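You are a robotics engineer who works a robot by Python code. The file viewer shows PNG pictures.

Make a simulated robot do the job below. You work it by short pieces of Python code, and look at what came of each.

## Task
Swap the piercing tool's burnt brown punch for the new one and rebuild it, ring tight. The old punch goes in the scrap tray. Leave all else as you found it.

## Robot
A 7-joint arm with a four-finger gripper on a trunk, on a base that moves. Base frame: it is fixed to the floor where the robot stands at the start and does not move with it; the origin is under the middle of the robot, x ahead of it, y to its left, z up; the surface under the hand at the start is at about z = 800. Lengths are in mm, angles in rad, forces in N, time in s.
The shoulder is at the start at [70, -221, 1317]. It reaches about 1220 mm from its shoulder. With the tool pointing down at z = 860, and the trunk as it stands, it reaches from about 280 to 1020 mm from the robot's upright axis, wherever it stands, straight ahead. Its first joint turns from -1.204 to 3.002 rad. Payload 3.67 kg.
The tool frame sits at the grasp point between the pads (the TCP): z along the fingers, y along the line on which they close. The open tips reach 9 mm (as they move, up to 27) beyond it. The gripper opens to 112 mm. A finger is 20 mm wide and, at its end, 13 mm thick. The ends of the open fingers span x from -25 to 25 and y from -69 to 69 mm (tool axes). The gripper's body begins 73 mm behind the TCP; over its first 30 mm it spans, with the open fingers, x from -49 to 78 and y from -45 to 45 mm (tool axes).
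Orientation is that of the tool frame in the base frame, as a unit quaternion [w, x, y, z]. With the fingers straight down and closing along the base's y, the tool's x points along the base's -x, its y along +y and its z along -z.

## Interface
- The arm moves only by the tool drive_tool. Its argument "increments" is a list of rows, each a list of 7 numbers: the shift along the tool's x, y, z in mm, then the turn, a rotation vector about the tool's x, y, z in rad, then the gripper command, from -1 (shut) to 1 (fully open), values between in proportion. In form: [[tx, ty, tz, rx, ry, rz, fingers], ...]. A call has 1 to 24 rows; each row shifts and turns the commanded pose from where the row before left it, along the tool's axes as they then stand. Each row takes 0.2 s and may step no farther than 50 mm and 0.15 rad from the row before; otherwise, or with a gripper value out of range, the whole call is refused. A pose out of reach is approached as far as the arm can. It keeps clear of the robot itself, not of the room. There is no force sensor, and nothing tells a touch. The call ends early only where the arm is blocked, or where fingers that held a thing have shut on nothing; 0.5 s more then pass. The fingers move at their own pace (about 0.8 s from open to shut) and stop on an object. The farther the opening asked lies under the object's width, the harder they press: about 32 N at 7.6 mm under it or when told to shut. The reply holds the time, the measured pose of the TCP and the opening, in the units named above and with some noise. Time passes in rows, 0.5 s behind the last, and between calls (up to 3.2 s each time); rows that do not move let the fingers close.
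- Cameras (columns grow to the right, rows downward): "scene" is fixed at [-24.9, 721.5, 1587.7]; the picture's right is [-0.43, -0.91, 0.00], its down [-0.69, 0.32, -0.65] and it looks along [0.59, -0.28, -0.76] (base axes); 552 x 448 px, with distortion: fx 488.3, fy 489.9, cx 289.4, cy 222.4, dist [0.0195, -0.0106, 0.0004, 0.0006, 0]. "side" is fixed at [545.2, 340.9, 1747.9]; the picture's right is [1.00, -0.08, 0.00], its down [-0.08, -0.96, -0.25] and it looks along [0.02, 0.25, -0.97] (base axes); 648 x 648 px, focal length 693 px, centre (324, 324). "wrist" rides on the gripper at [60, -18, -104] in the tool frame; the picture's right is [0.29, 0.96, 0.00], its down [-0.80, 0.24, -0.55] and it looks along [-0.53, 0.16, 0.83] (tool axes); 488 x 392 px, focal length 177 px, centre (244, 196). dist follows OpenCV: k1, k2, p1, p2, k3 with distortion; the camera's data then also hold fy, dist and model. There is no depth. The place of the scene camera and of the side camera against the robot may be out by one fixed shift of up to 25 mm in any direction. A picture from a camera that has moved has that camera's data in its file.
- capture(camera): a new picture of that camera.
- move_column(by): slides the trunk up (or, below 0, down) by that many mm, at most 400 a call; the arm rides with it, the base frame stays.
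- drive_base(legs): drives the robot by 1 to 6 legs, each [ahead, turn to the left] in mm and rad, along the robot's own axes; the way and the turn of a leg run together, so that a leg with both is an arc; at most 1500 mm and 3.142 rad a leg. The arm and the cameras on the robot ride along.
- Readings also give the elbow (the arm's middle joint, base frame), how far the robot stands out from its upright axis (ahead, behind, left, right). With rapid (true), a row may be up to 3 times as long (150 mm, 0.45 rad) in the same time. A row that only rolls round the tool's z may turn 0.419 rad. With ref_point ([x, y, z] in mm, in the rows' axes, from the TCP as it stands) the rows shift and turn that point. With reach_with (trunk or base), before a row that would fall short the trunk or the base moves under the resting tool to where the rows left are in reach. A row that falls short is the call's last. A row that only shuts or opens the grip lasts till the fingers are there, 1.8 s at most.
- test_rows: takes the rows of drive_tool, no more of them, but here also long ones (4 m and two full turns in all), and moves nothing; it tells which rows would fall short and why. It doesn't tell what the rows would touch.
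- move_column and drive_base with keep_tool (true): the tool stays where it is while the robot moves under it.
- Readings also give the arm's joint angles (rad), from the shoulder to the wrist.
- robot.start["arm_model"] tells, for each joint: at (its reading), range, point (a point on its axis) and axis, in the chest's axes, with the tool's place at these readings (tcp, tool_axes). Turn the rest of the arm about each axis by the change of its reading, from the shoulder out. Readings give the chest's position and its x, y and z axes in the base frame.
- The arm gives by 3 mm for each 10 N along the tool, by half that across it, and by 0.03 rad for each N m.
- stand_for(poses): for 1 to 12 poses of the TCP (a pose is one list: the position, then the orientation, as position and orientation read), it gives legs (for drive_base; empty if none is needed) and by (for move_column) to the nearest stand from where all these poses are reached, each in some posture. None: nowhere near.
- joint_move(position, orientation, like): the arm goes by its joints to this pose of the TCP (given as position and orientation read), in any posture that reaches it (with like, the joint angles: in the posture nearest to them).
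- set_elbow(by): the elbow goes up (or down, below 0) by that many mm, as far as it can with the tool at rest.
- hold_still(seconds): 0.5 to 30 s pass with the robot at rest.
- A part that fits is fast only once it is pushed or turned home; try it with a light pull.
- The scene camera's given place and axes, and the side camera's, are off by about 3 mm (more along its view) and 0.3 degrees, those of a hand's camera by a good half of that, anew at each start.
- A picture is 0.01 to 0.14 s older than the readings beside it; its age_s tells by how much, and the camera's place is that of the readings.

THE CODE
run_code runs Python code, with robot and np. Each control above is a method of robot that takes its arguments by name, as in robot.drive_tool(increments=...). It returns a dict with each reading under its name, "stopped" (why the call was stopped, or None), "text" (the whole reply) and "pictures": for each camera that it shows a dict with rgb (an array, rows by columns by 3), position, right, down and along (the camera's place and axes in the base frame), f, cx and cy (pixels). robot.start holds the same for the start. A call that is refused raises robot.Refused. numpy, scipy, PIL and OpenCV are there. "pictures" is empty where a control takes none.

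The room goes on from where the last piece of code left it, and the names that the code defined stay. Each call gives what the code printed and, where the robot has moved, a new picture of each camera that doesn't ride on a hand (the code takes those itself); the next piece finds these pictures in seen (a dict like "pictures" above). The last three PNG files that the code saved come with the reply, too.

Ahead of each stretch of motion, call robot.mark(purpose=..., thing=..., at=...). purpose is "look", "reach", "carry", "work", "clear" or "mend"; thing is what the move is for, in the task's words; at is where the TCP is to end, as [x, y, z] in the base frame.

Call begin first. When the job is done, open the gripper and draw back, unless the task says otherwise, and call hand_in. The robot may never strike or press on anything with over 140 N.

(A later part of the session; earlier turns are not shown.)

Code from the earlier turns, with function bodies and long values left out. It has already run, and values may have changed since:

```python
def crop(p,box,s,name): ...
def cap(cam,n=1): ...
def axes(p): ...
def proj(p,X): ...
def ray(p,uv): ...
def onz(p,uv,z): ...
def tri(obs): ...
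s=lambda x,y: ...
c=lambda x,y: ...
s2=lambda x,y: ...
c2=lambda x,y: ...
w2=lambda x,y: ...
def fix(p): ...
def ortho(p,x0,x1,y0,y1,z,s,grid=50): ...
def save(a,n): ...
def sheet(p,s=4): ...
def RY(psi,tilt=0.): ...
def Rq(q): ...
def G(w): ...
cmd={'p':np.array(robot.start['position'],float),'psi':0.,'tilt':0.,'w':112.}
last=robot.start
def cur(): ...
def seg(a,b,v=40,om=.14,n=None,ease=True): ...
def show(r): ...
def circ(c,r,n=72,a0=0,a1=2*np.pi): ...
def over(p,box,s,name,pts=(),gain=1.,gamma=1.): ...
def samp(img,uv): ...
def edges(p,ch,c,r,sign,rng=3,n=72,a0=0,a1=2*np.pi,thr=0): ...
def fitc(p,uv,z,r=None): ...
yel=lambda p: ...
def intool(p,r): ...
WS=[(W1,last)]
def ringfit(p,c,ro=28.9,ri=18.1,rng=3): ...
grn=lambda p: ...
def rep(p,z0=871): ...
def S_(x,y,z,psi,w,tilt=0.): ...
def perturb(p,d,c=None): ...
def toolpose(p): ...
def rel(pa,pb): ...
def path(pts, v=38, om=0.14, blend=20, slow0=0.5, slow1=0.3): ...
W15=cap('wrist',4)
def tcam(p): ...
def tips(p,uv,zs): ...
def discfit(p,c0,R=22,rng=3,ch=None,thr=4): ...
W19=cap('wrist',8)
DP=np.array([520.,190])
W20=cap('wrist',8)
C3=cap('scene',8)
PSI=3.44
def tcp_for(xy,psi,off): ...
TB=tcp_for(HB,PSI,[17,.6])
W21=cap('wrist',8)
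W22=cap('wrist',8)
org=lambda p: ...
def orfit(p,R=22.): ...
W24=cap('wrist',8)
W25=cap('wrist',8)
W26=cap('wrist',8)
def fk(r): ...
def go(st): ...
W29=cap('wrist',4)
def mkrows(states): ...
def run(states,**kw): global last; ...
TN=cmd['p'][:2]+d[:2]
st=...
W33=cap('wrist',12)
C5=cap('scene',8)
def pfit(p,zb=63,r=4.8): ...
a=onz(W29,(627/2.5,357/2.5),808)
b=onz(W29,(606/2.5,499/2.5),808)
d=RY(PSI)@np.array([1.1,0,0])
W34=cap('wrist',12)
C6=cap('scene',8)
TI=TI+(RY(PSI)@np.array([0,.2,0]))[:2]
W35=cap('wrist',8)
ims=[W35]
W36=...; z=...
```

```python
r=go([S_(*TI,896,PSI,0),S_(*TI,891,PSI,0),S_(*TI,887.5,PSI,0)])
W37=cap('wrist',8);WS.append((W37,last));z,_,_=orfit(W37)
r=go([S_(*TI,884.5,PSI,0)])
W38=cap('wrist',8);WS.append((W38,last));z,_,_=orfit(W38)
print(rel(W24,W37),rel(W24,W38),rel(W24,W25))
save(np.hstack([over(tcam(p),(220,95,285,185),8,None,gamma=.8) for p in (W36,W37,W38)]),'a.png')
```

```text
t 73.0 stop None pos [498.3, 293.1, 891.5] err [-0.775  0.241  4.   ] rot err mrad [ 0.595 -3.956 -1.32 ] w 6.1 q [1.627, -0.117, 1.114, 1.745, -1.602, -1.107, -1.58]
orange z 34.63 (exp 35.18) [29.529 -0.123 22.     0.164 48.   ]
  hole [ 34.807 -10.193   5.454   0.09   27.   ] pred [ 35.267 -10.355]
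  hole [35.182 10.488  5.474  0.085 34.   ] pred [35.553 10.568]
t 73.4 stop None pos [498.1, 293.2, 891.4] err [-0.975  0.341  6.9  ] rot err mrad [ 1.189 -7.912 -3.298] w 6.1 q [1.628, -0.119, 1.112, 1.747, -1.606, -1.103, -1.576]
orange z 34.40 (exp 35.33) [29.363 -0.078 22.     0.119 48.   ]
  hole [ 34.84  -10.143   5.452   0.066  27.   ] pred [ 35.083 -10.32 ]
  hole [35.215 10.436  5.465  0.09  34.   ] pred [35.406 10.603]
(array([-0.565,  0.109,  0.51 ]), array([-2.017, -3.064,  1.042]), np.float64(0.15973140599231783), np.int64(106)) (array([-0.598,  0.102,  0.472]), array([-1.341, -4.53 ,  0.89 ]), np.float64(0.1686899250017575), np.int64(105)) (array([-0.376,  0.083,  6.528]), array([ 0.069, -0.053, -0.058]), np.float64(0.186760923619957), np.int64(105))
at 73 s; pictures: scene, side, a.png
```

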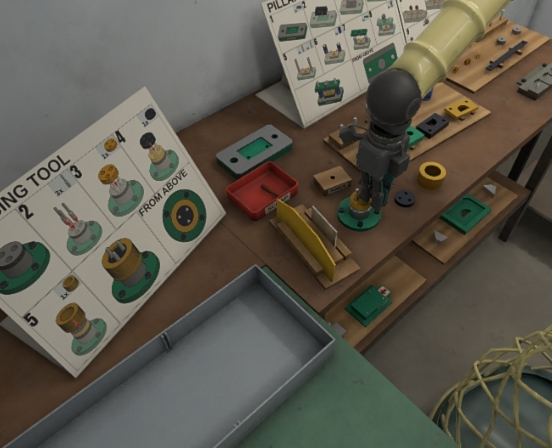

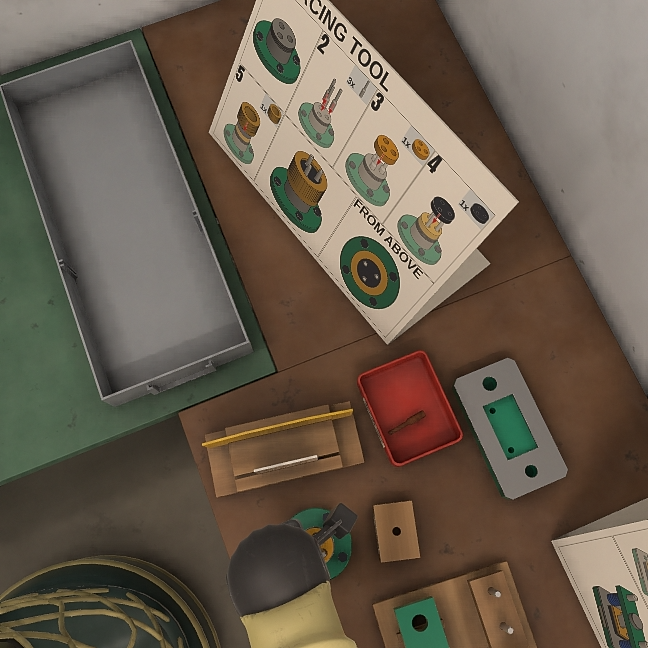

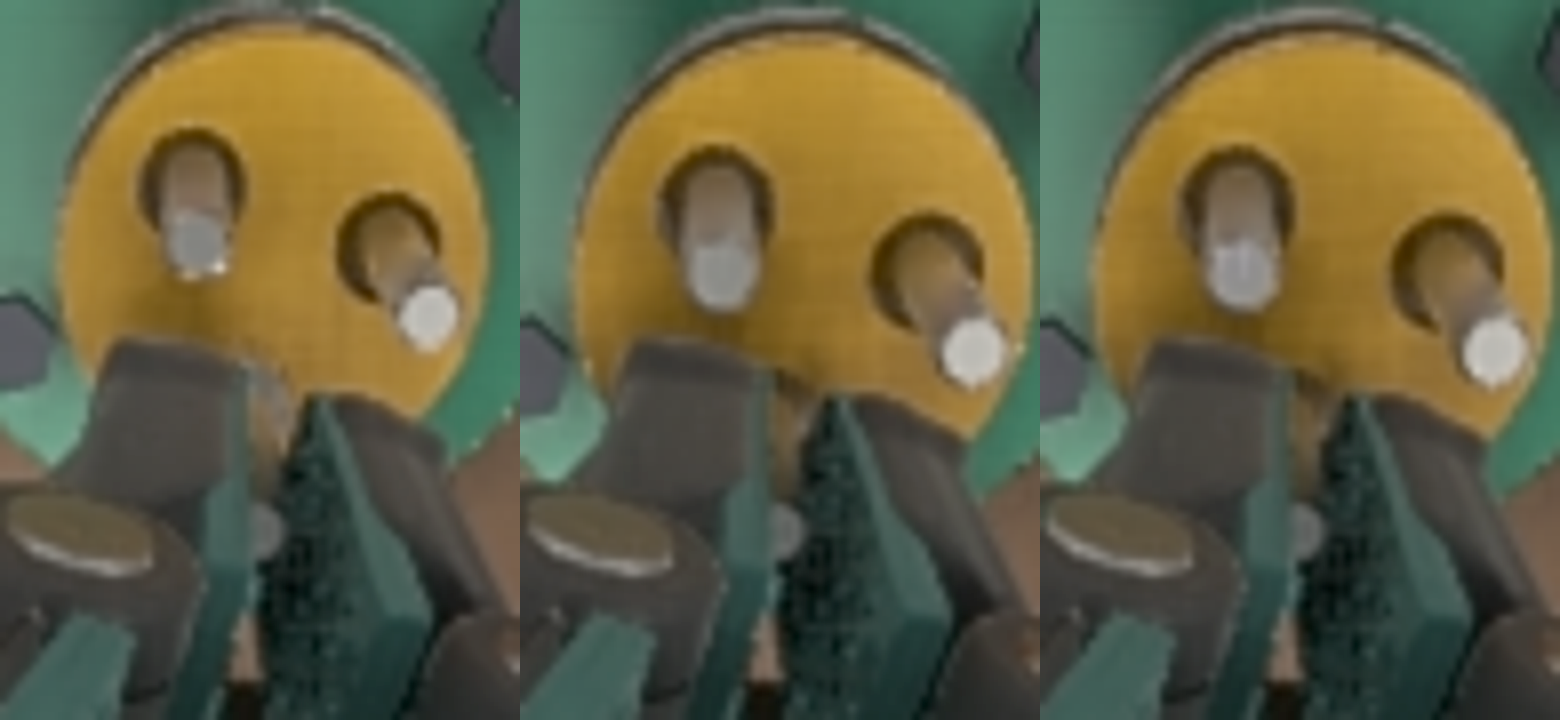

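```python
robot.mark(purpose='clear',thing='new punch',at=[*TI,925])
r=go([S_(*TI,889.5,PSI,0),S_(*TI,889.5,PSI,20)])
W39=cap('wrist',8);WS.append((W39,last));z,_,_=orfit(W39)
DP2=DP+[0.3,0]
robot.mark(purpose='reach',thing='black disc',at=[*DP2,828])
st=path([cur(),S_(*TI,922,PSI,20),S_(503,272,945,3.25,30),S_(*DP2,915,2.62,54),S_(*DP2,838,2.5,54)],v=30,blend=16)
print(np.array(st))
r=go(st)
W40=cap('wrist',8);WS.append((W40,last));print(toolpose(W40)[0]-cmd['p'],fk(last)[0]-cmd['p'])
S5=cap('side',8);C7=cap('scene',8)
over(W39,(200,90,300,210),8,'a.png',gamma=.8)
over(W40,(0,100,360,340),4,'b.png',gamma=.8)
save(np.hstack([over(p,(335,170,395,230),12,None,gamma=.7) for p in (C3,C7)]),'c.png')
```

```text
t 74.1 stop None pos [498.3, 293.1, 891.1] err [-0.775  0.241  1.6  ] rot err mrad [-2.572  3.658 -1.32 ] w 20.1 q [1.628, -0.117, 1.112, 1.742, -1.592, -1.105, -1.587]
orange z 31.75 (exp 34.94) [29.773 -0.745 22.     0.247 53.   ]
  hole [17.926 -0.044  5.483  0.067 22.   ] pred [17.67  -0.517]
  hole [ 35.501 -10.425   5.354   0.101  26.   ] pred [ 35.48  -10.994]
  hole [35.869  9.893  5.357  0.106 33.   ] pred [35.83   9.928]
[[499.075 292.859 903.988   3.44    0.     20.   ]
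 [500.601 284.747 930.707   3.366   0.     23.889]
 [503.647 269.146 941.053   3.231   0.     30.466]
 [507.238 251.913 937.651   3.096   0.     35.879]
 [510.951 234.314 931.212   2.96    0.     41.03 ]
 [514.664 216.714 924.773   2.825   0.     46.181]
 [518.345 199.267 917.635   2.69    0.     51.288]
 [520.3   190.    894.502   2.588   0.     54.   ]
 [520.3   190.    865.526   2.543   0.     54.   ]
 [520.3   190.    846.693   2.514   0.     54.   ]
 [520.3   190.    838.      2.5     0.     54.   ]]
t 76.9 stop None pos [518.6, 188.7, 838.7] err [-1.7 -1.3  0.7] rot err mrad [-1.267  2.528  5.047] w 54.3 q [1.592, 0.051, 1.021, 1.85, -1.71, -1.04, -0.674]
[-0.923 -1.597 -1.203] [-1.443 -1.861  1.292]
at 77 s; pictures: scene, side, a.png, b.png, c.png
```

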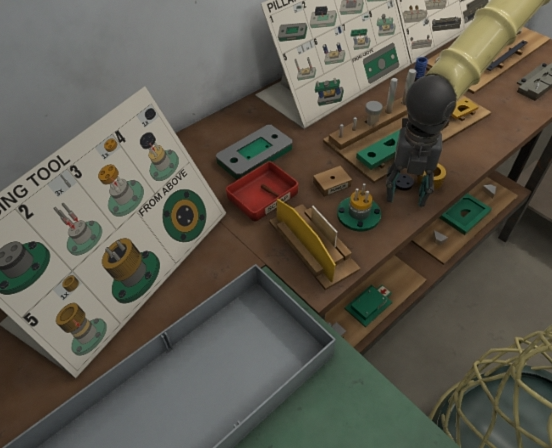

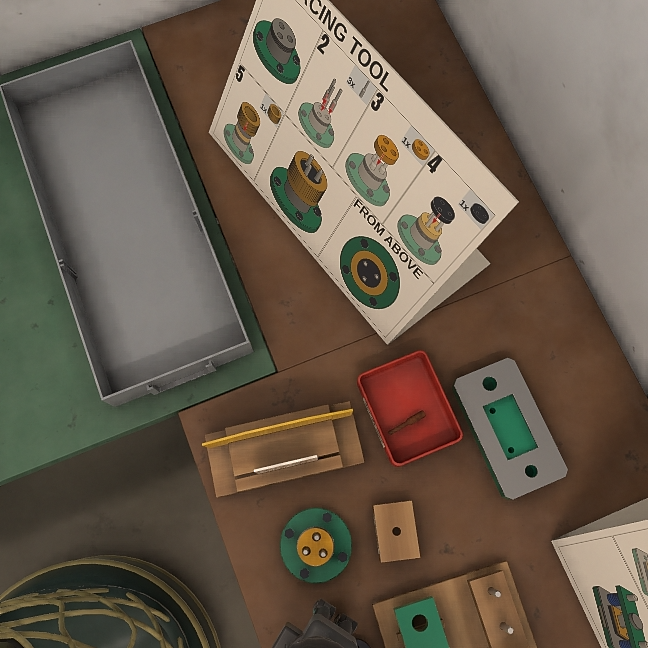

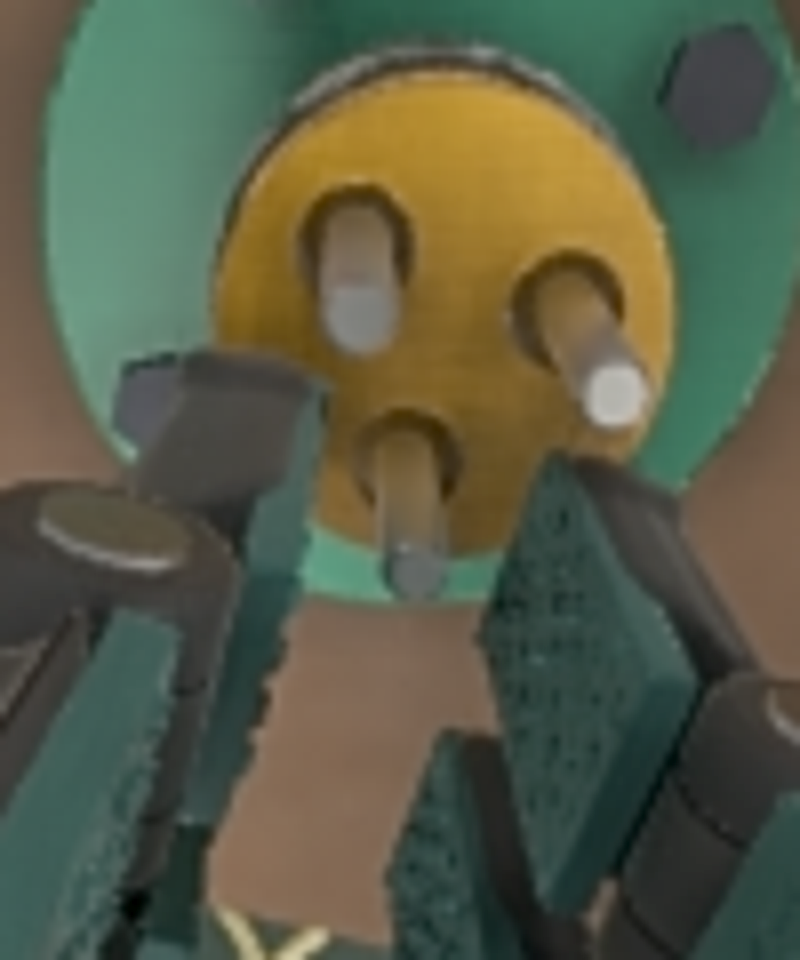

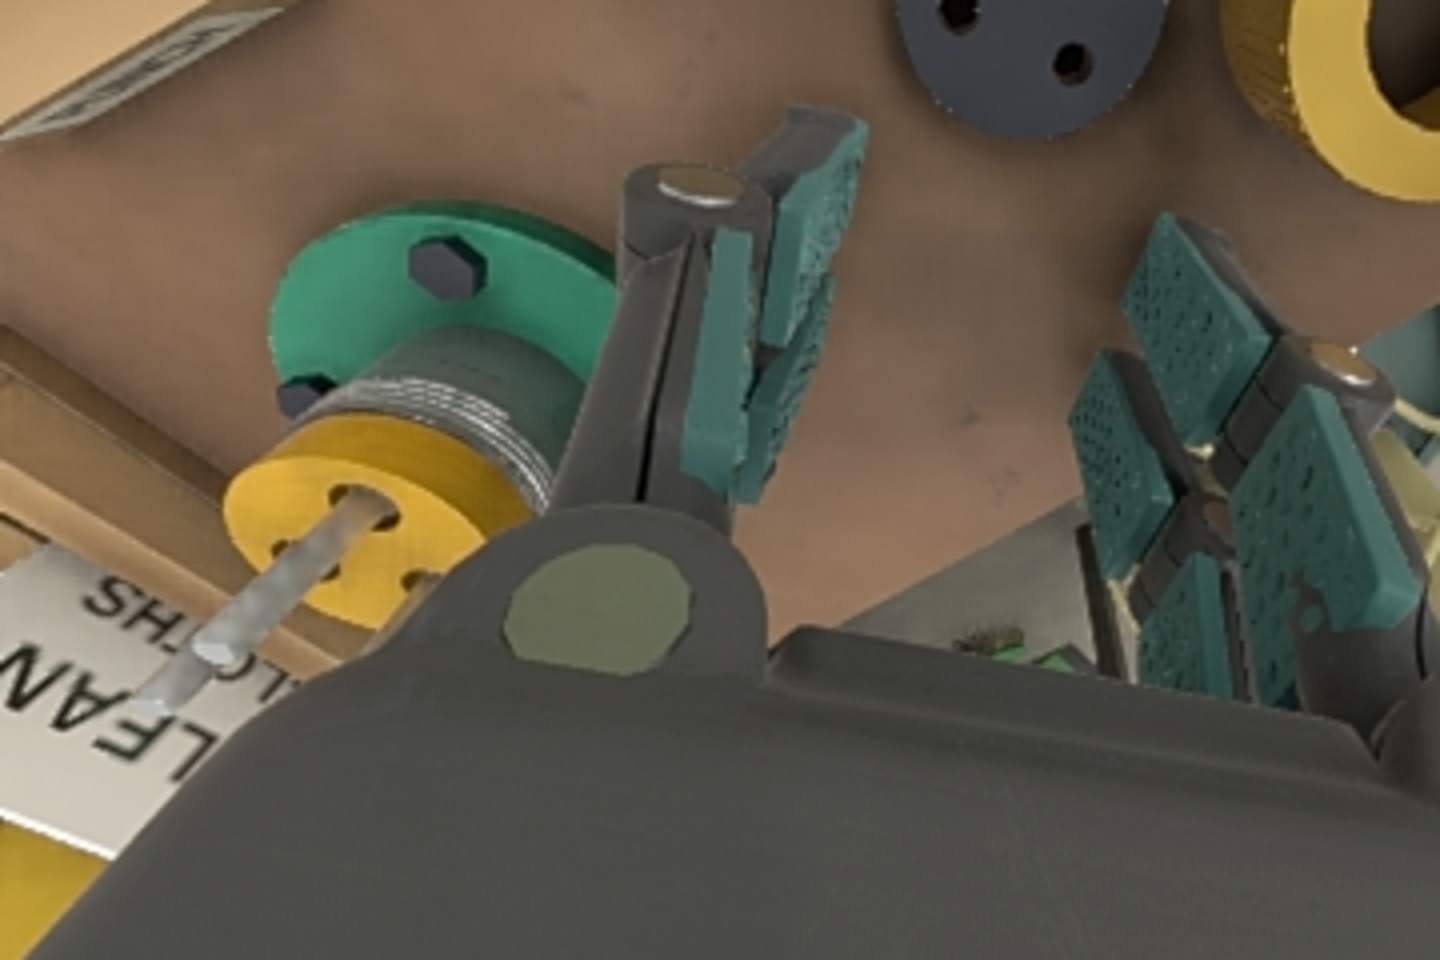

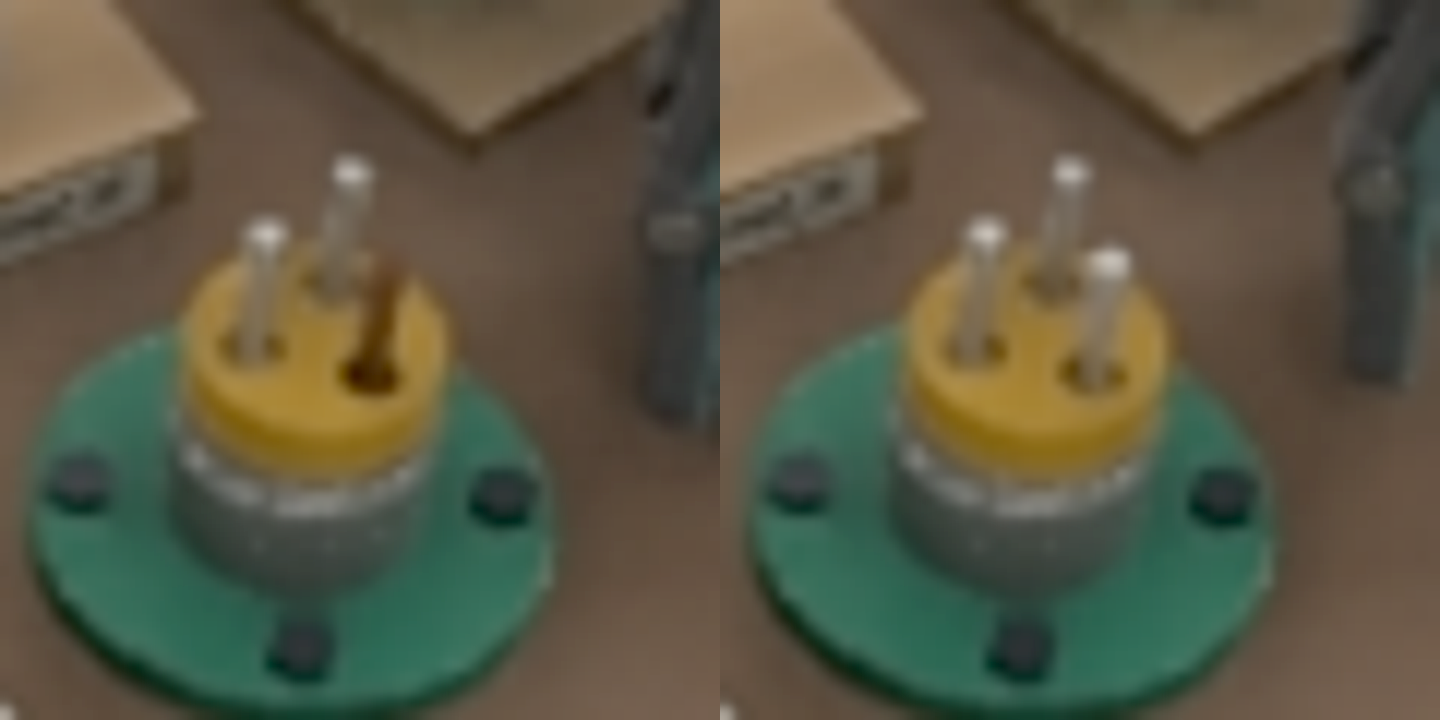

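```python
W41=cap('wrist',8)
over(W41,(0,0,488,392),2.5,'a.png',gamma=.8)
over(W39,(0,0,488,392),2,'b.png',gamma=.8)
save(np.hstack([ortho(p,470,630,60,260,810.5,3,20) for p in (W21,W39,W41)]),'c.png')
print(np.abs(W41['rgb'].astype(int)-W40['rgb']).mean())
```

```text
2.0417363666778185
at 77 s; pictures: a.png, b.png, c.png
```

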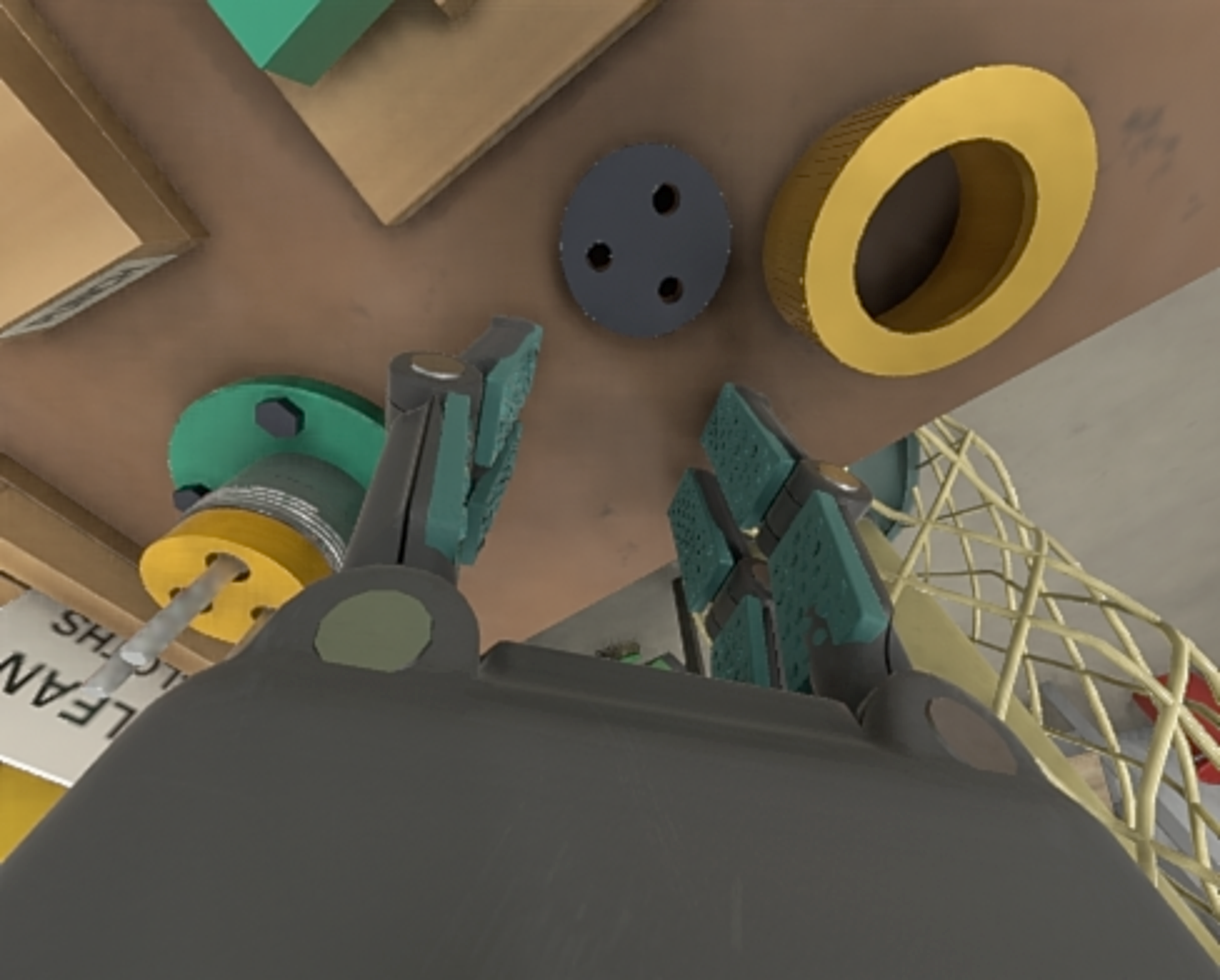

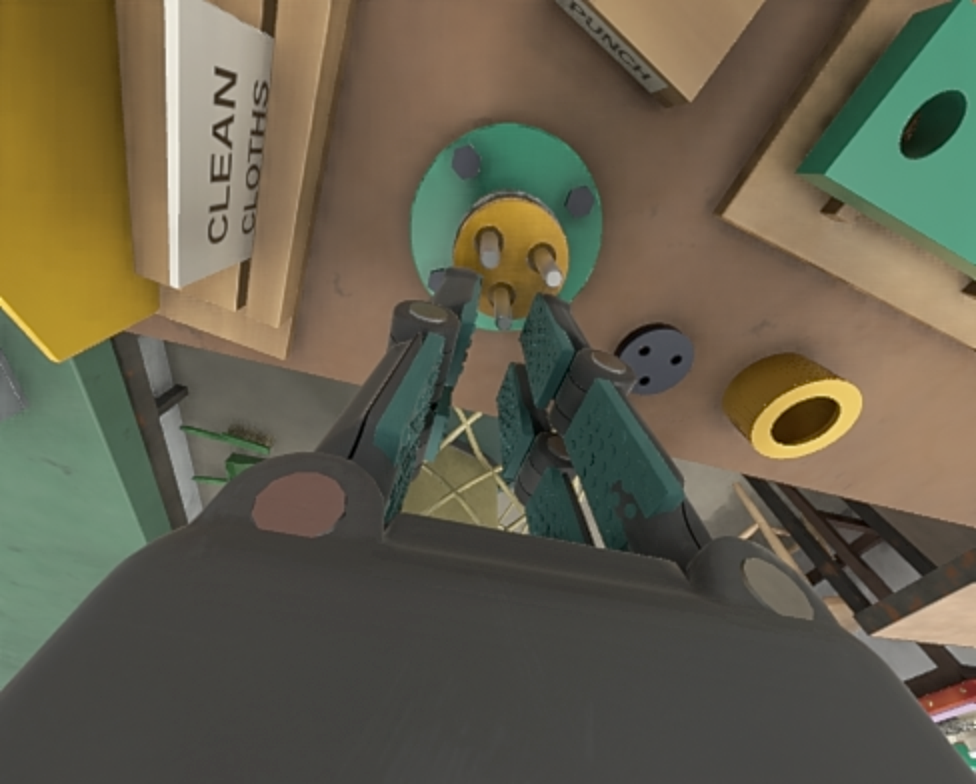

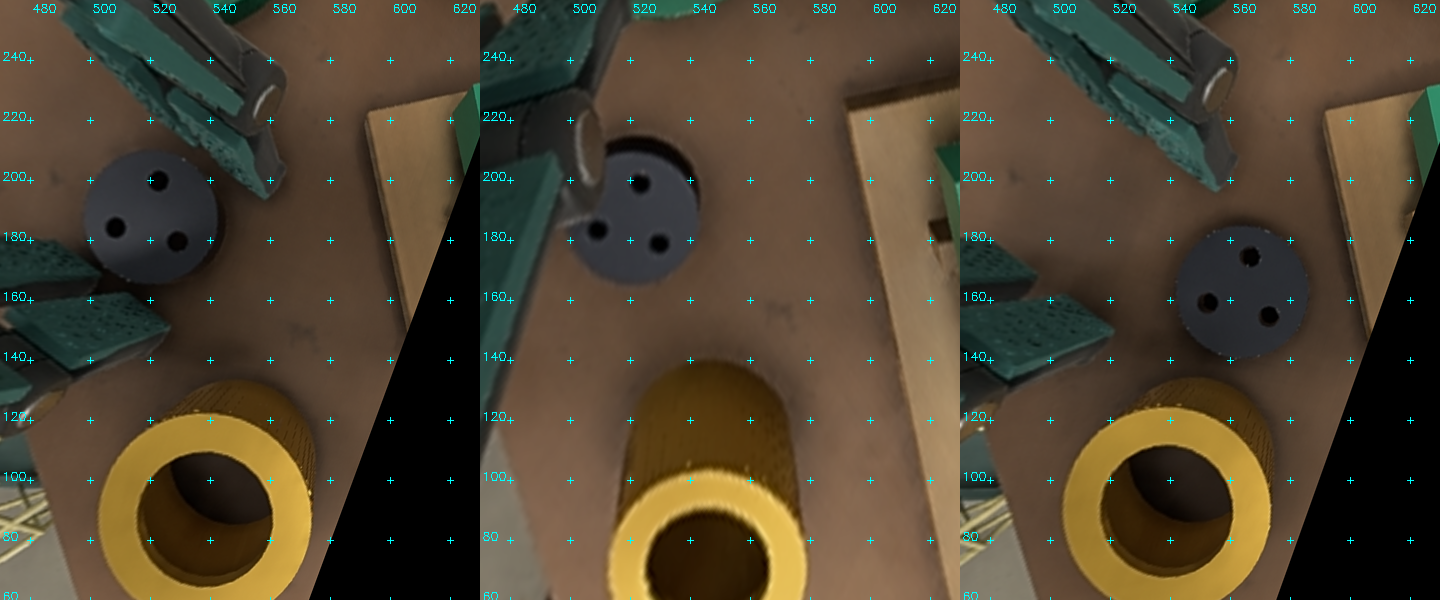

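```python
blu=lambda p:p['rgb'][...,2].astype(float)-p['rgb'][...,0]
e=edges(W41,blu(W41),[564.3,163,810.5],22,-1);a,b=fitc(W41,e,809),fitc(W41,e,811);zd=809+2*(a[2]-22)/(a[2]-b[2]);D_=fitc(W41,e,zd);print('disc',zd,D_)
e=edges(W41,yel(W41),[544,104,833],29,-1);a,b=fitc(W41,e,832),fitc(W41,e,834);zr=832+2*(a[2]-29)/(a[2]-b[2]);R_=fitc(W41,e,zr);print('ring',zr,R_)
save(np.hstack([ortho(p,570,630,130,240,801,8,10) for p in (W41,W39,W15)]),'a.png')
over(W39,(340,80,420,140),14,'b.png')
over(W41,(180,110,320,220),9,'c.png',gamma=.7)
```

```text
disc 811.3866905914784 [564.161 162.669  22.      0.07   72.   ]
ring 831.571344876386 [545.336 102.273  29.      0.055  72.   ]
at 77 s; pictures: a.png, b.png, c.png
```

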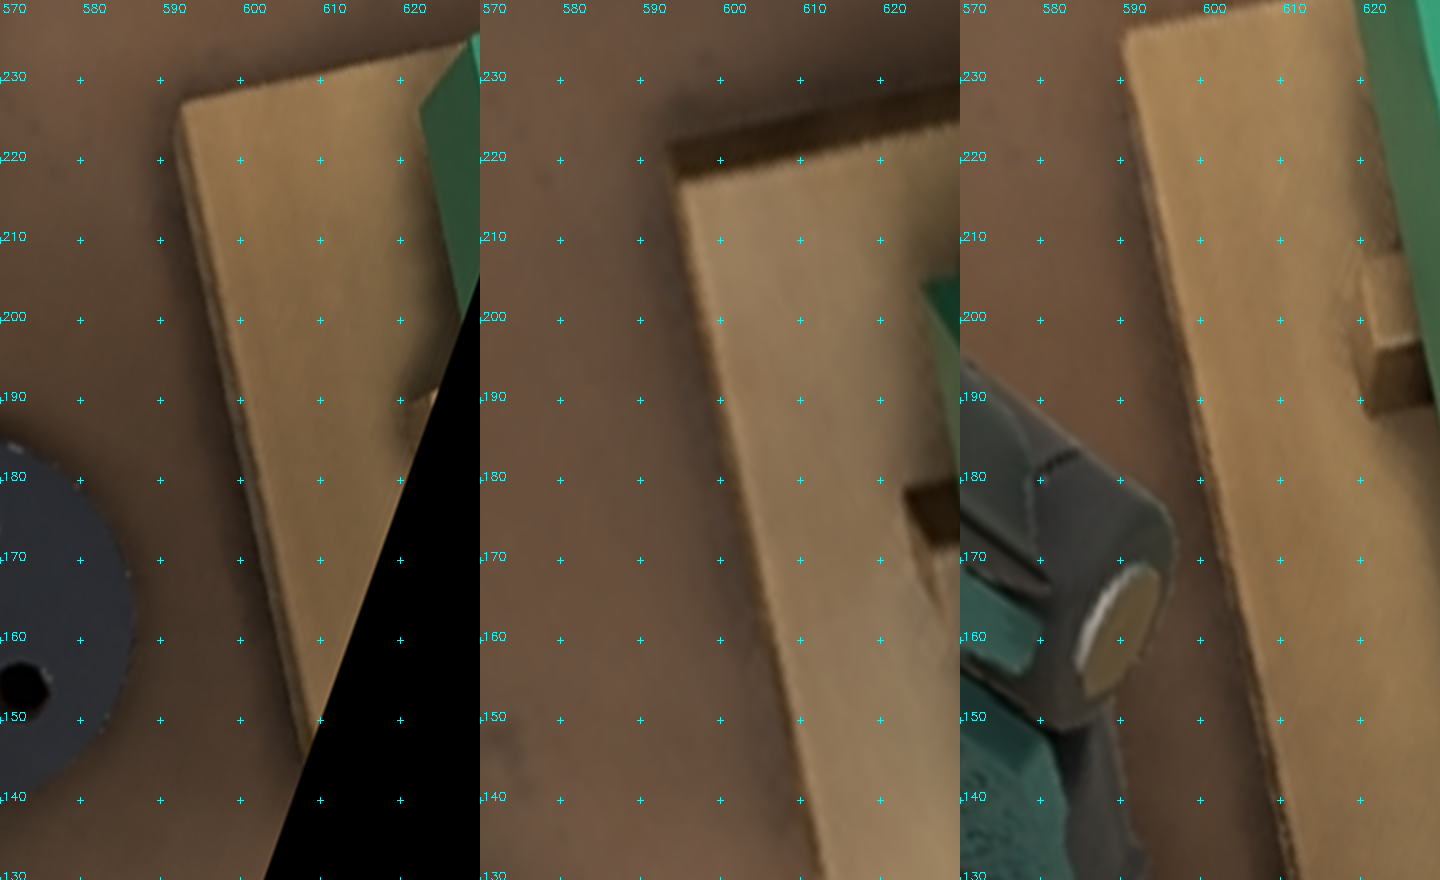

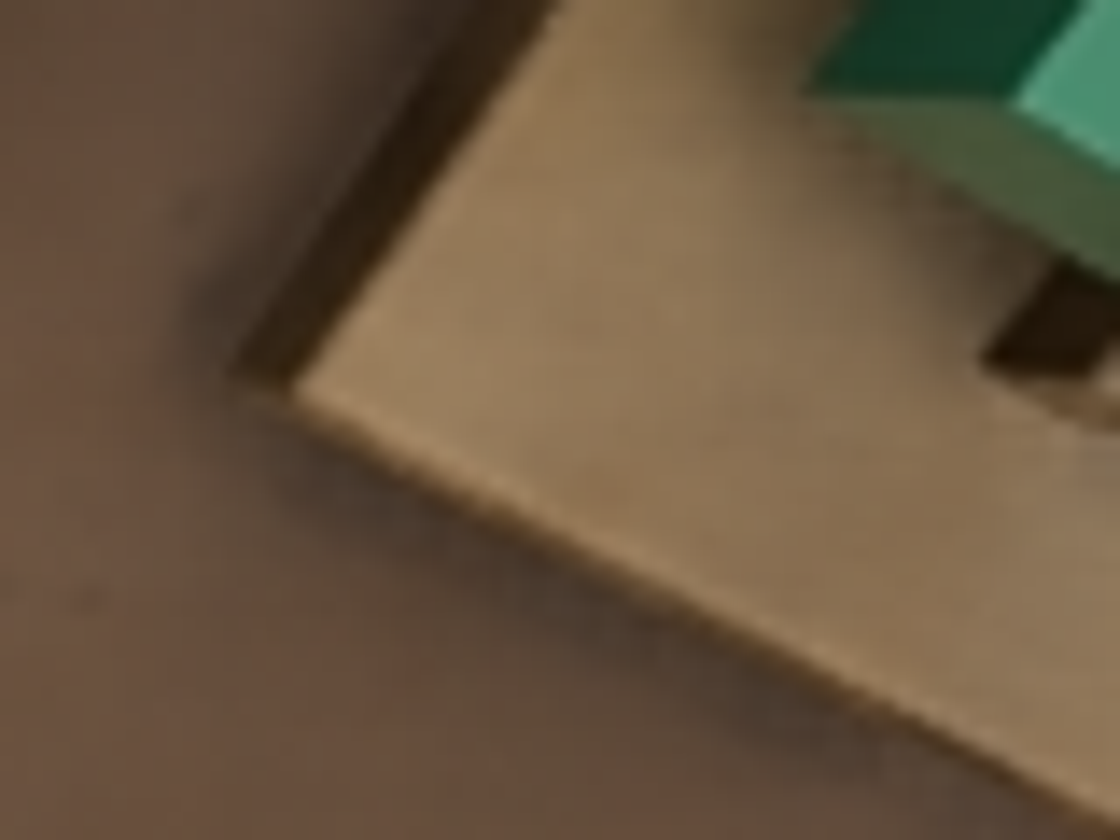

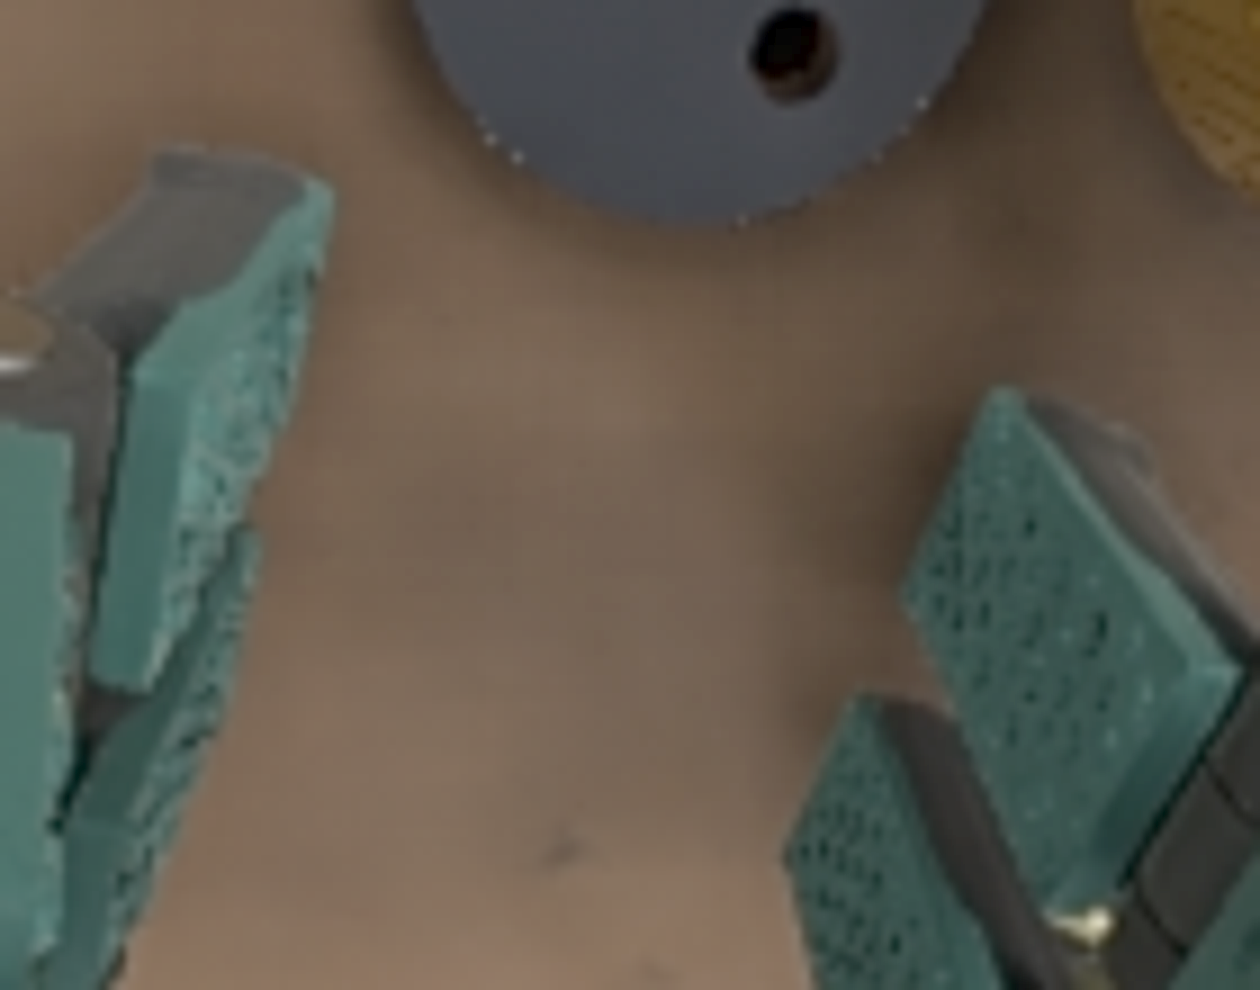

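```python
PD=1.76
DG=tcp_for(D_[:2],PD,[.45,.45])+[.8,.3]
xh=RY(PD)[:2,0]
robot.mark(purpose='mend',thing='black disc',at=[*DG,828])
st=path([cur(),S_(*(DG-20*xh),848,PD+.05,50),S_(*(DG-2*xh),837,PD,49)],v=16,blend=10)
def clear(s_):
    R=RY(s_[3]);l=R.T@np.r_[np.array([545,103])-s_[:2],0];w=s_[5]/2
    return np.hypot(max(abs(l[0])-25.3,0),max(w-abs(l[1]),abs(l[1])-w-18,0))-29
for s_ in st: print(s_[:4],round(clear(s_),1))
assert min(map(clear,st))>1.5
r=go(st)
W42=cap('wrist',8);WS.append((W42,last));print(toolpose(W42)[0]-cmd['p'],fk(last)[0]-cmd['p'])
def bfit(p,c0,rng=3):
    q=tcam(p);e=edges(q,blu(q),c0,22,-1,rng=rng,thr=4);z0=c0[2];a,b=fitc(q,e,z0),fitc(q,e,z0+2);z=z0+2*(a[2]-22)/(a[2]-b[2]);return z,fitc(q,e,z)
print(bfit(W42,[2,0,27]),bfit(W21,[0,0,17]),bfit(W20,[0,0,18]))
over(W42,(130,70,390,270),5,'a.png',gamma=.7)
save(ortho(tcam(W42),-50,80,-60,70,28,7,10),'b.png')
```

```text
[524.152 189.359 838.934   2.436] 18.2
[531.855 188.078 840.801   2.307] 17.7
[539.558 186.797 842.668   2.178] 17.6
[547.262 185.516 844.535   2.049] 17.9
[554.971 183.969 846.221   1.92 ] 18.4
[562.45  177.173 844.199   1.797] 14.1
[564.234 169.162 839.303   1.77 ] 6.7
[564.943 165.46  837.      1.76 ] 3.3
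t 78.8 stop None pos [566.0, 165.1, 838.4] err [ 1.057 -0.36   1.4  ] rot err mrad [-4.36   1.008  2.108] w 48.4 q [1.566, 0.117, 1.044, 1.794, -1.702, -1.061, -0.049]
[ 0.908 -0.112  0.518] [1.588 1.633 1.798]
(np.float64(25.359469882251798), array([ 1.858,  2.369, 22.   ,  0.079, 59.   ])) (np.float64(14.146608967253094), array([ 1.427,  0.459, 22.   ,  0.058, 63.   ])) (np.float64(16.78384126418458), array([ 1.451,  0.262, 22.   ,  0.1  , 45.   ]))
at 79 s; pictures: scene, side, a.png, b.png
```

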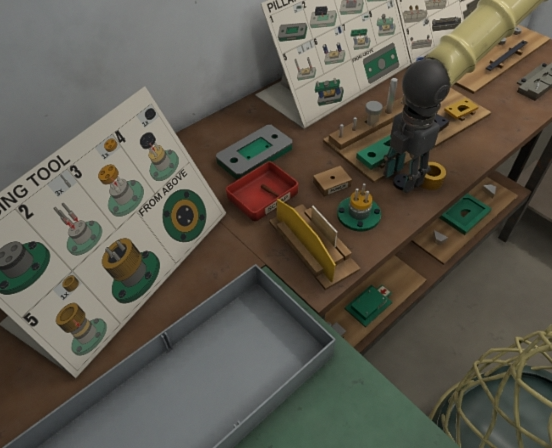

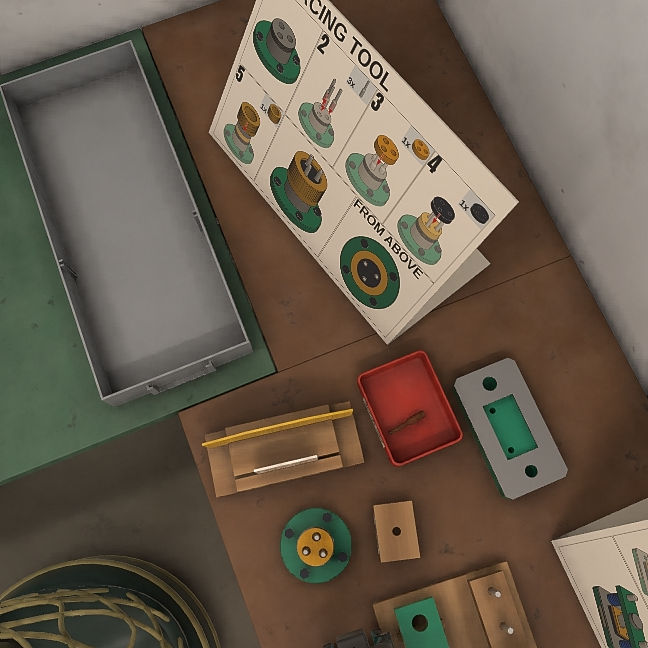

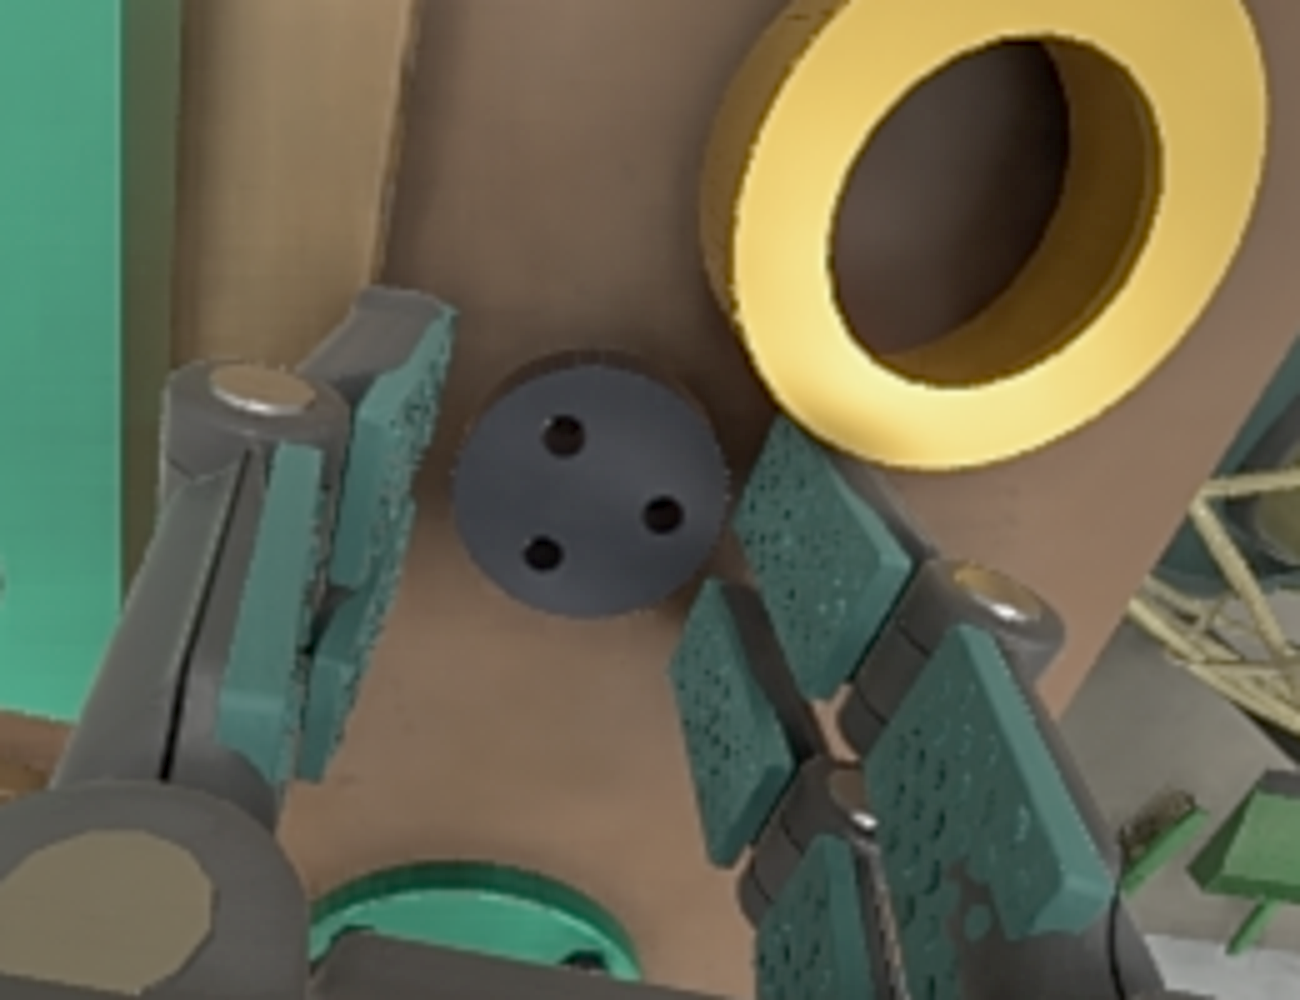

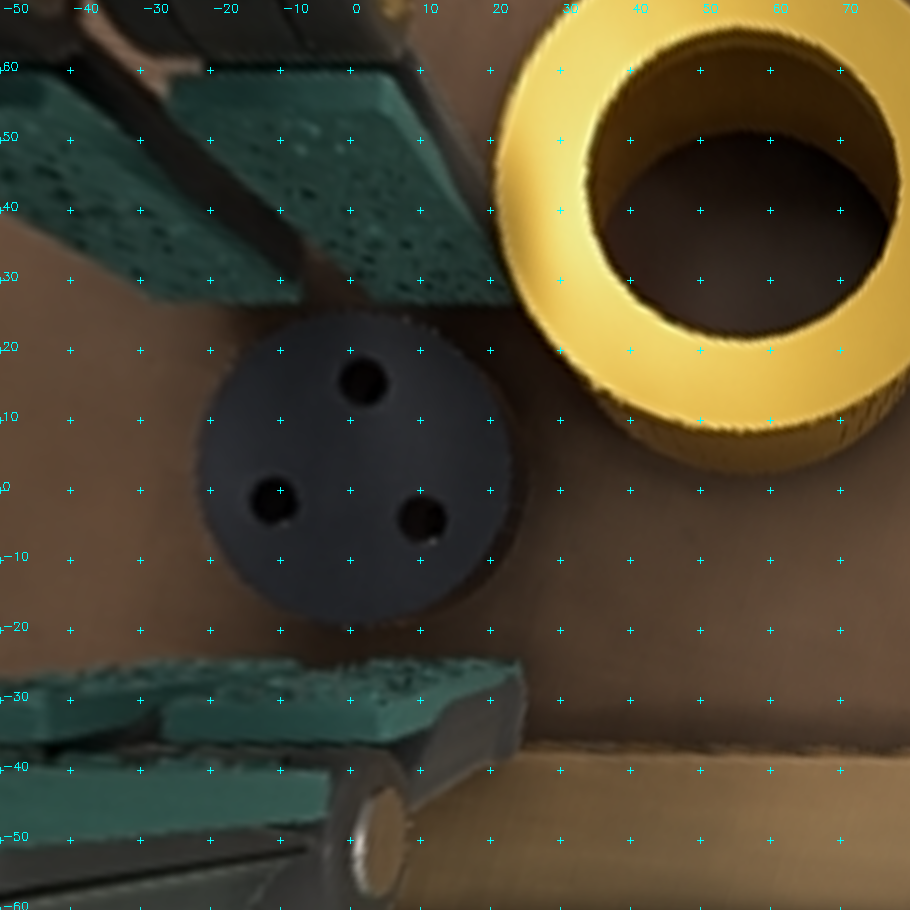

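```python
d=RY(PD)@np.array([.5,2.0,0]);DG=cmd['p'][:2]+d[:2]
robot.mark(purpose='reach',thing='black disc',at=[*DG,828])
r=go([S_(*DG,835,PD,49),S_(*DG,831,PD,49),S_(*DG,828,PD,49)])
W43=cap('wrist',8);WS.append((W43,last));z,c_=bfit(W43,[1,0,17]);print(z,c_,toolpose(W43)[0]-cmd['p'])
if z<18 and np.hypot(c_[0]-1.4,c_[1]-.3)<1.3:
    r=go([S_(*DG,828,PD,37)])
    W44=cap('wrist',8);WS.append((W44,last));print(bfit(W44,[1,0,17]))
over(WS[-1][0],(170,90,340,250),6,'a.png',gamma=.7)
```

```text
t 79.9 stop None pos [563.2, 164.5, 829.4] err [ 0.128 -0.093  1.4  ] rot err mrad [-4.36   1.008  2.108] w 48.4 q [1.555, 0.117, 1.044, 1.796, -1.714, -1.065, -0.044]
16.406906150785215 [ 2.35  -0.366 22.     0.1   60.   ] [-0.551  0.013  1.674]
t 80.5 stop None pos [563.3, 164.4, 829.4] err [ 0.228 -0.193  1.4  ] rot err mrad [-4.36   1.008  2.108] w 42.4 q [1.555, 0.117, 1.044, 1.796, -1.716, -1.063, -0.044]
(np.float64(16.97324938810782), array([ 1.854,  0.312, 22.   ,  0.083, 44.   ]))
at 81 s; pictures: scene, side, a.png
```

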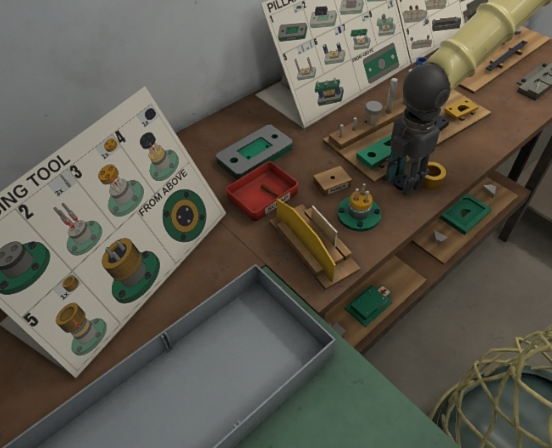

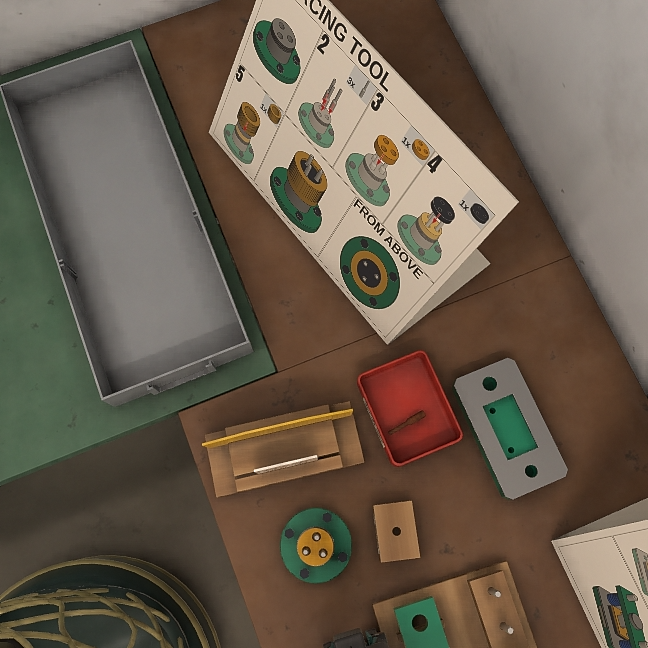

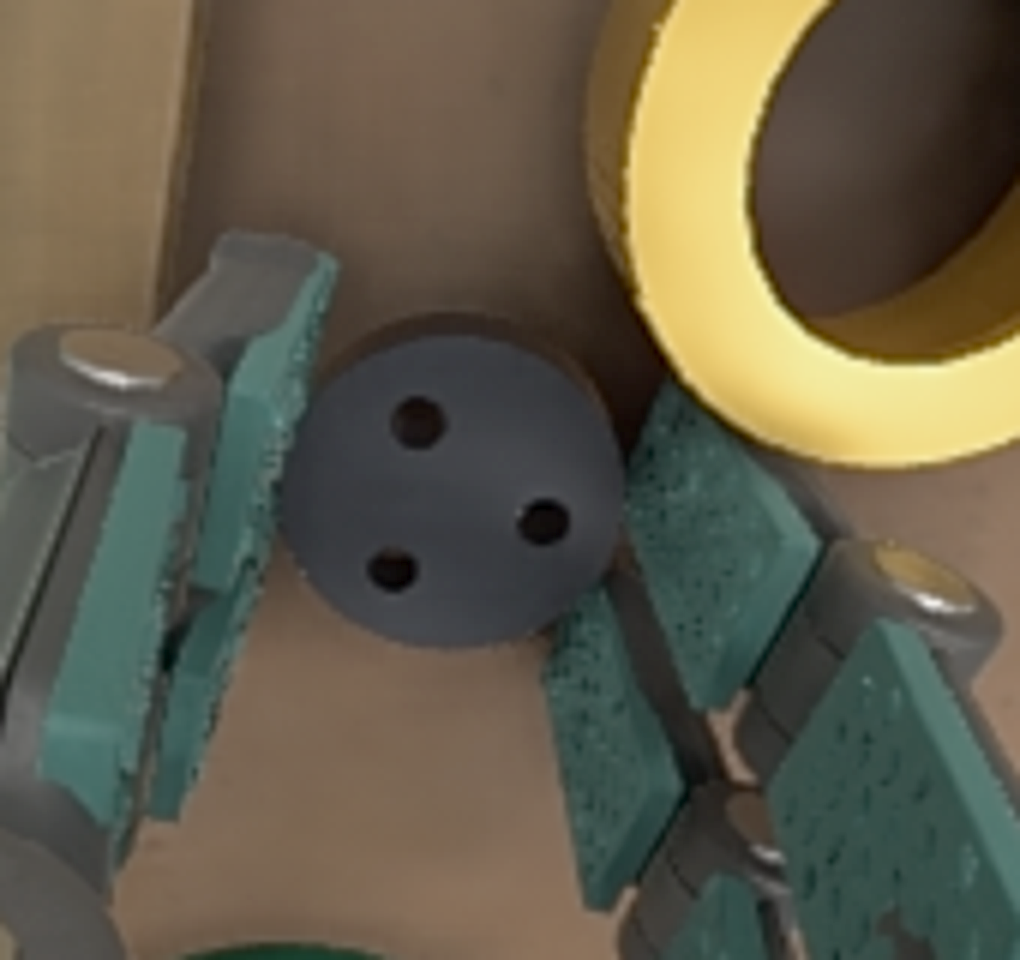

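```python
gry=lambda p:p['rgb'].astype(float).mean(2)
def holes(p,c,ang0,z=18.2,rp=12,rh=3.2,ch=None,sign=1,tool=True):
    q=tcam(p) if tool else p;H=[];ch=gry(q) if ch is None else ch
    for k in range(3):
        a=np.radians(ang0+120*k);h=np.r_[c[0]+rp*np.cos(a),c[1]+rp*np.sin(a),rh]
        for rg in (2.2,1.2): h=fitc(q,edges(q,ch,[h[0],h[1],z],rh,sign,rng=rg,n=36,thr=3),z)
        H.append(h)
    H=np.array(H);m=H[:,:2].mean(0);d=H[:,:2]-m;an=(np.degrees(np.arctan2(d[:,1],d[:,0]))-120*np.arange(3)-ang0+180)%360-180+ang0
    print('centre',m,'ang',an,an.mean().round(2),'pcr',np.hypot(*d.T),'r',H[:,2]);return m,an.mean(),H
h19=holes(W19,[.5,.4],6);h20=holes(W20,[.5,.4],6);h44=holes(W44,[1,.4],-35)
print('base angle of holes at removal',np.degrees(2.5)+180-h19[1])
holes(W41,D_[:2],-43,z=810.5,tool=False)
p=fix(S5);holes(p,[523.3,300.7],-43,z=887,rh=2.7,sign=-1,ch=p['rgb'][...,2].astype(float),tool=False)
holes(p,[523.3,300.7],-43,z=859,rh=5.4,sign=1,ch=yel(p)-p['rgb'][...,2],tool=False)
for p in (W22,W26,W33,W39): holes(p,[525.9,300.9],-43,z=855,rh=5.4,ch=yel(p)-p['rgb'][...,2],tool=False)
X=np.array([onz(W39,(200+x/8,90+y/8),883) for x,y in((613,396),(360,319),(415,571))]);d=X[:,:2]-X[:,:2].mean(0);print(X.mean(0),np.degrees(np.arctan2(d[:,1],d[:,0])),np.hypot(*d.T))
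```

```text
centre [0.282 0.552] ang [6.61  5.64  6.495] 6.25 pcr [11.92  12.011 12.141] r [2.91  3.069 3.214]
centre [0.601 0.502] ang [5.863 5.626 5.61 ] 5.7 pcr [12.108 12.075 12.135] r [3.335 3.28  3.344]
centre [1.126 0.588] ang [-36.66  -36.699 -36.86 ] -36.74 pcr [12.209 12.164 12.194] r [3.419 3.412 3.31 ]
base angle of holes at removal 316.99118543270043
centre [564.05  162.562] ang [-42.734 -42.786 -42.499] -42.67 pcr [12.04  12.103 12.081] r [3.309 3.239 3.375]
centre [523.309 300.808] ang [-42.017 -43.631 -42.997] -42.88 pcr [11.941 11.899 12.21 ] r [2.636 2.71  2.59 ]
centre [523.099 300.568] ang [-42.371 -41.882 -41.905] -42.05 pcr [11.97  12.023 11.908] r [5.383 5.386 5.315]
centre [525.558 301.266] ang [-42.56  -42.385 -42.652] -42.53 pcr [11.976 11.933 11.923] r [5.466 5.591 5.211]
centre [526.708 301.226] ang [-41.968 -43.134 -42.649] -42.58 pcr [12.144 12.119 12.345] r [5.486 5.493 5.403]
centre [527.012 301.197] ang [-41.493 -43.836 -42.787] -42.71 pcr [11.993 11.962 12.4  ] r [5.435 5.418 5.512]
centre [527.013 300.008] ang [-41.511 -42.014 -41.864] -41.8 pcr [11.972 11.948 12.051] r [5.557 5.628 5.719]
[527.468 300.257 883.   ] [ -42.219   76.808 -162.951] [11.961 11.901 12.106]
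at 81 s; pictures: none, as the robot has not moved
```

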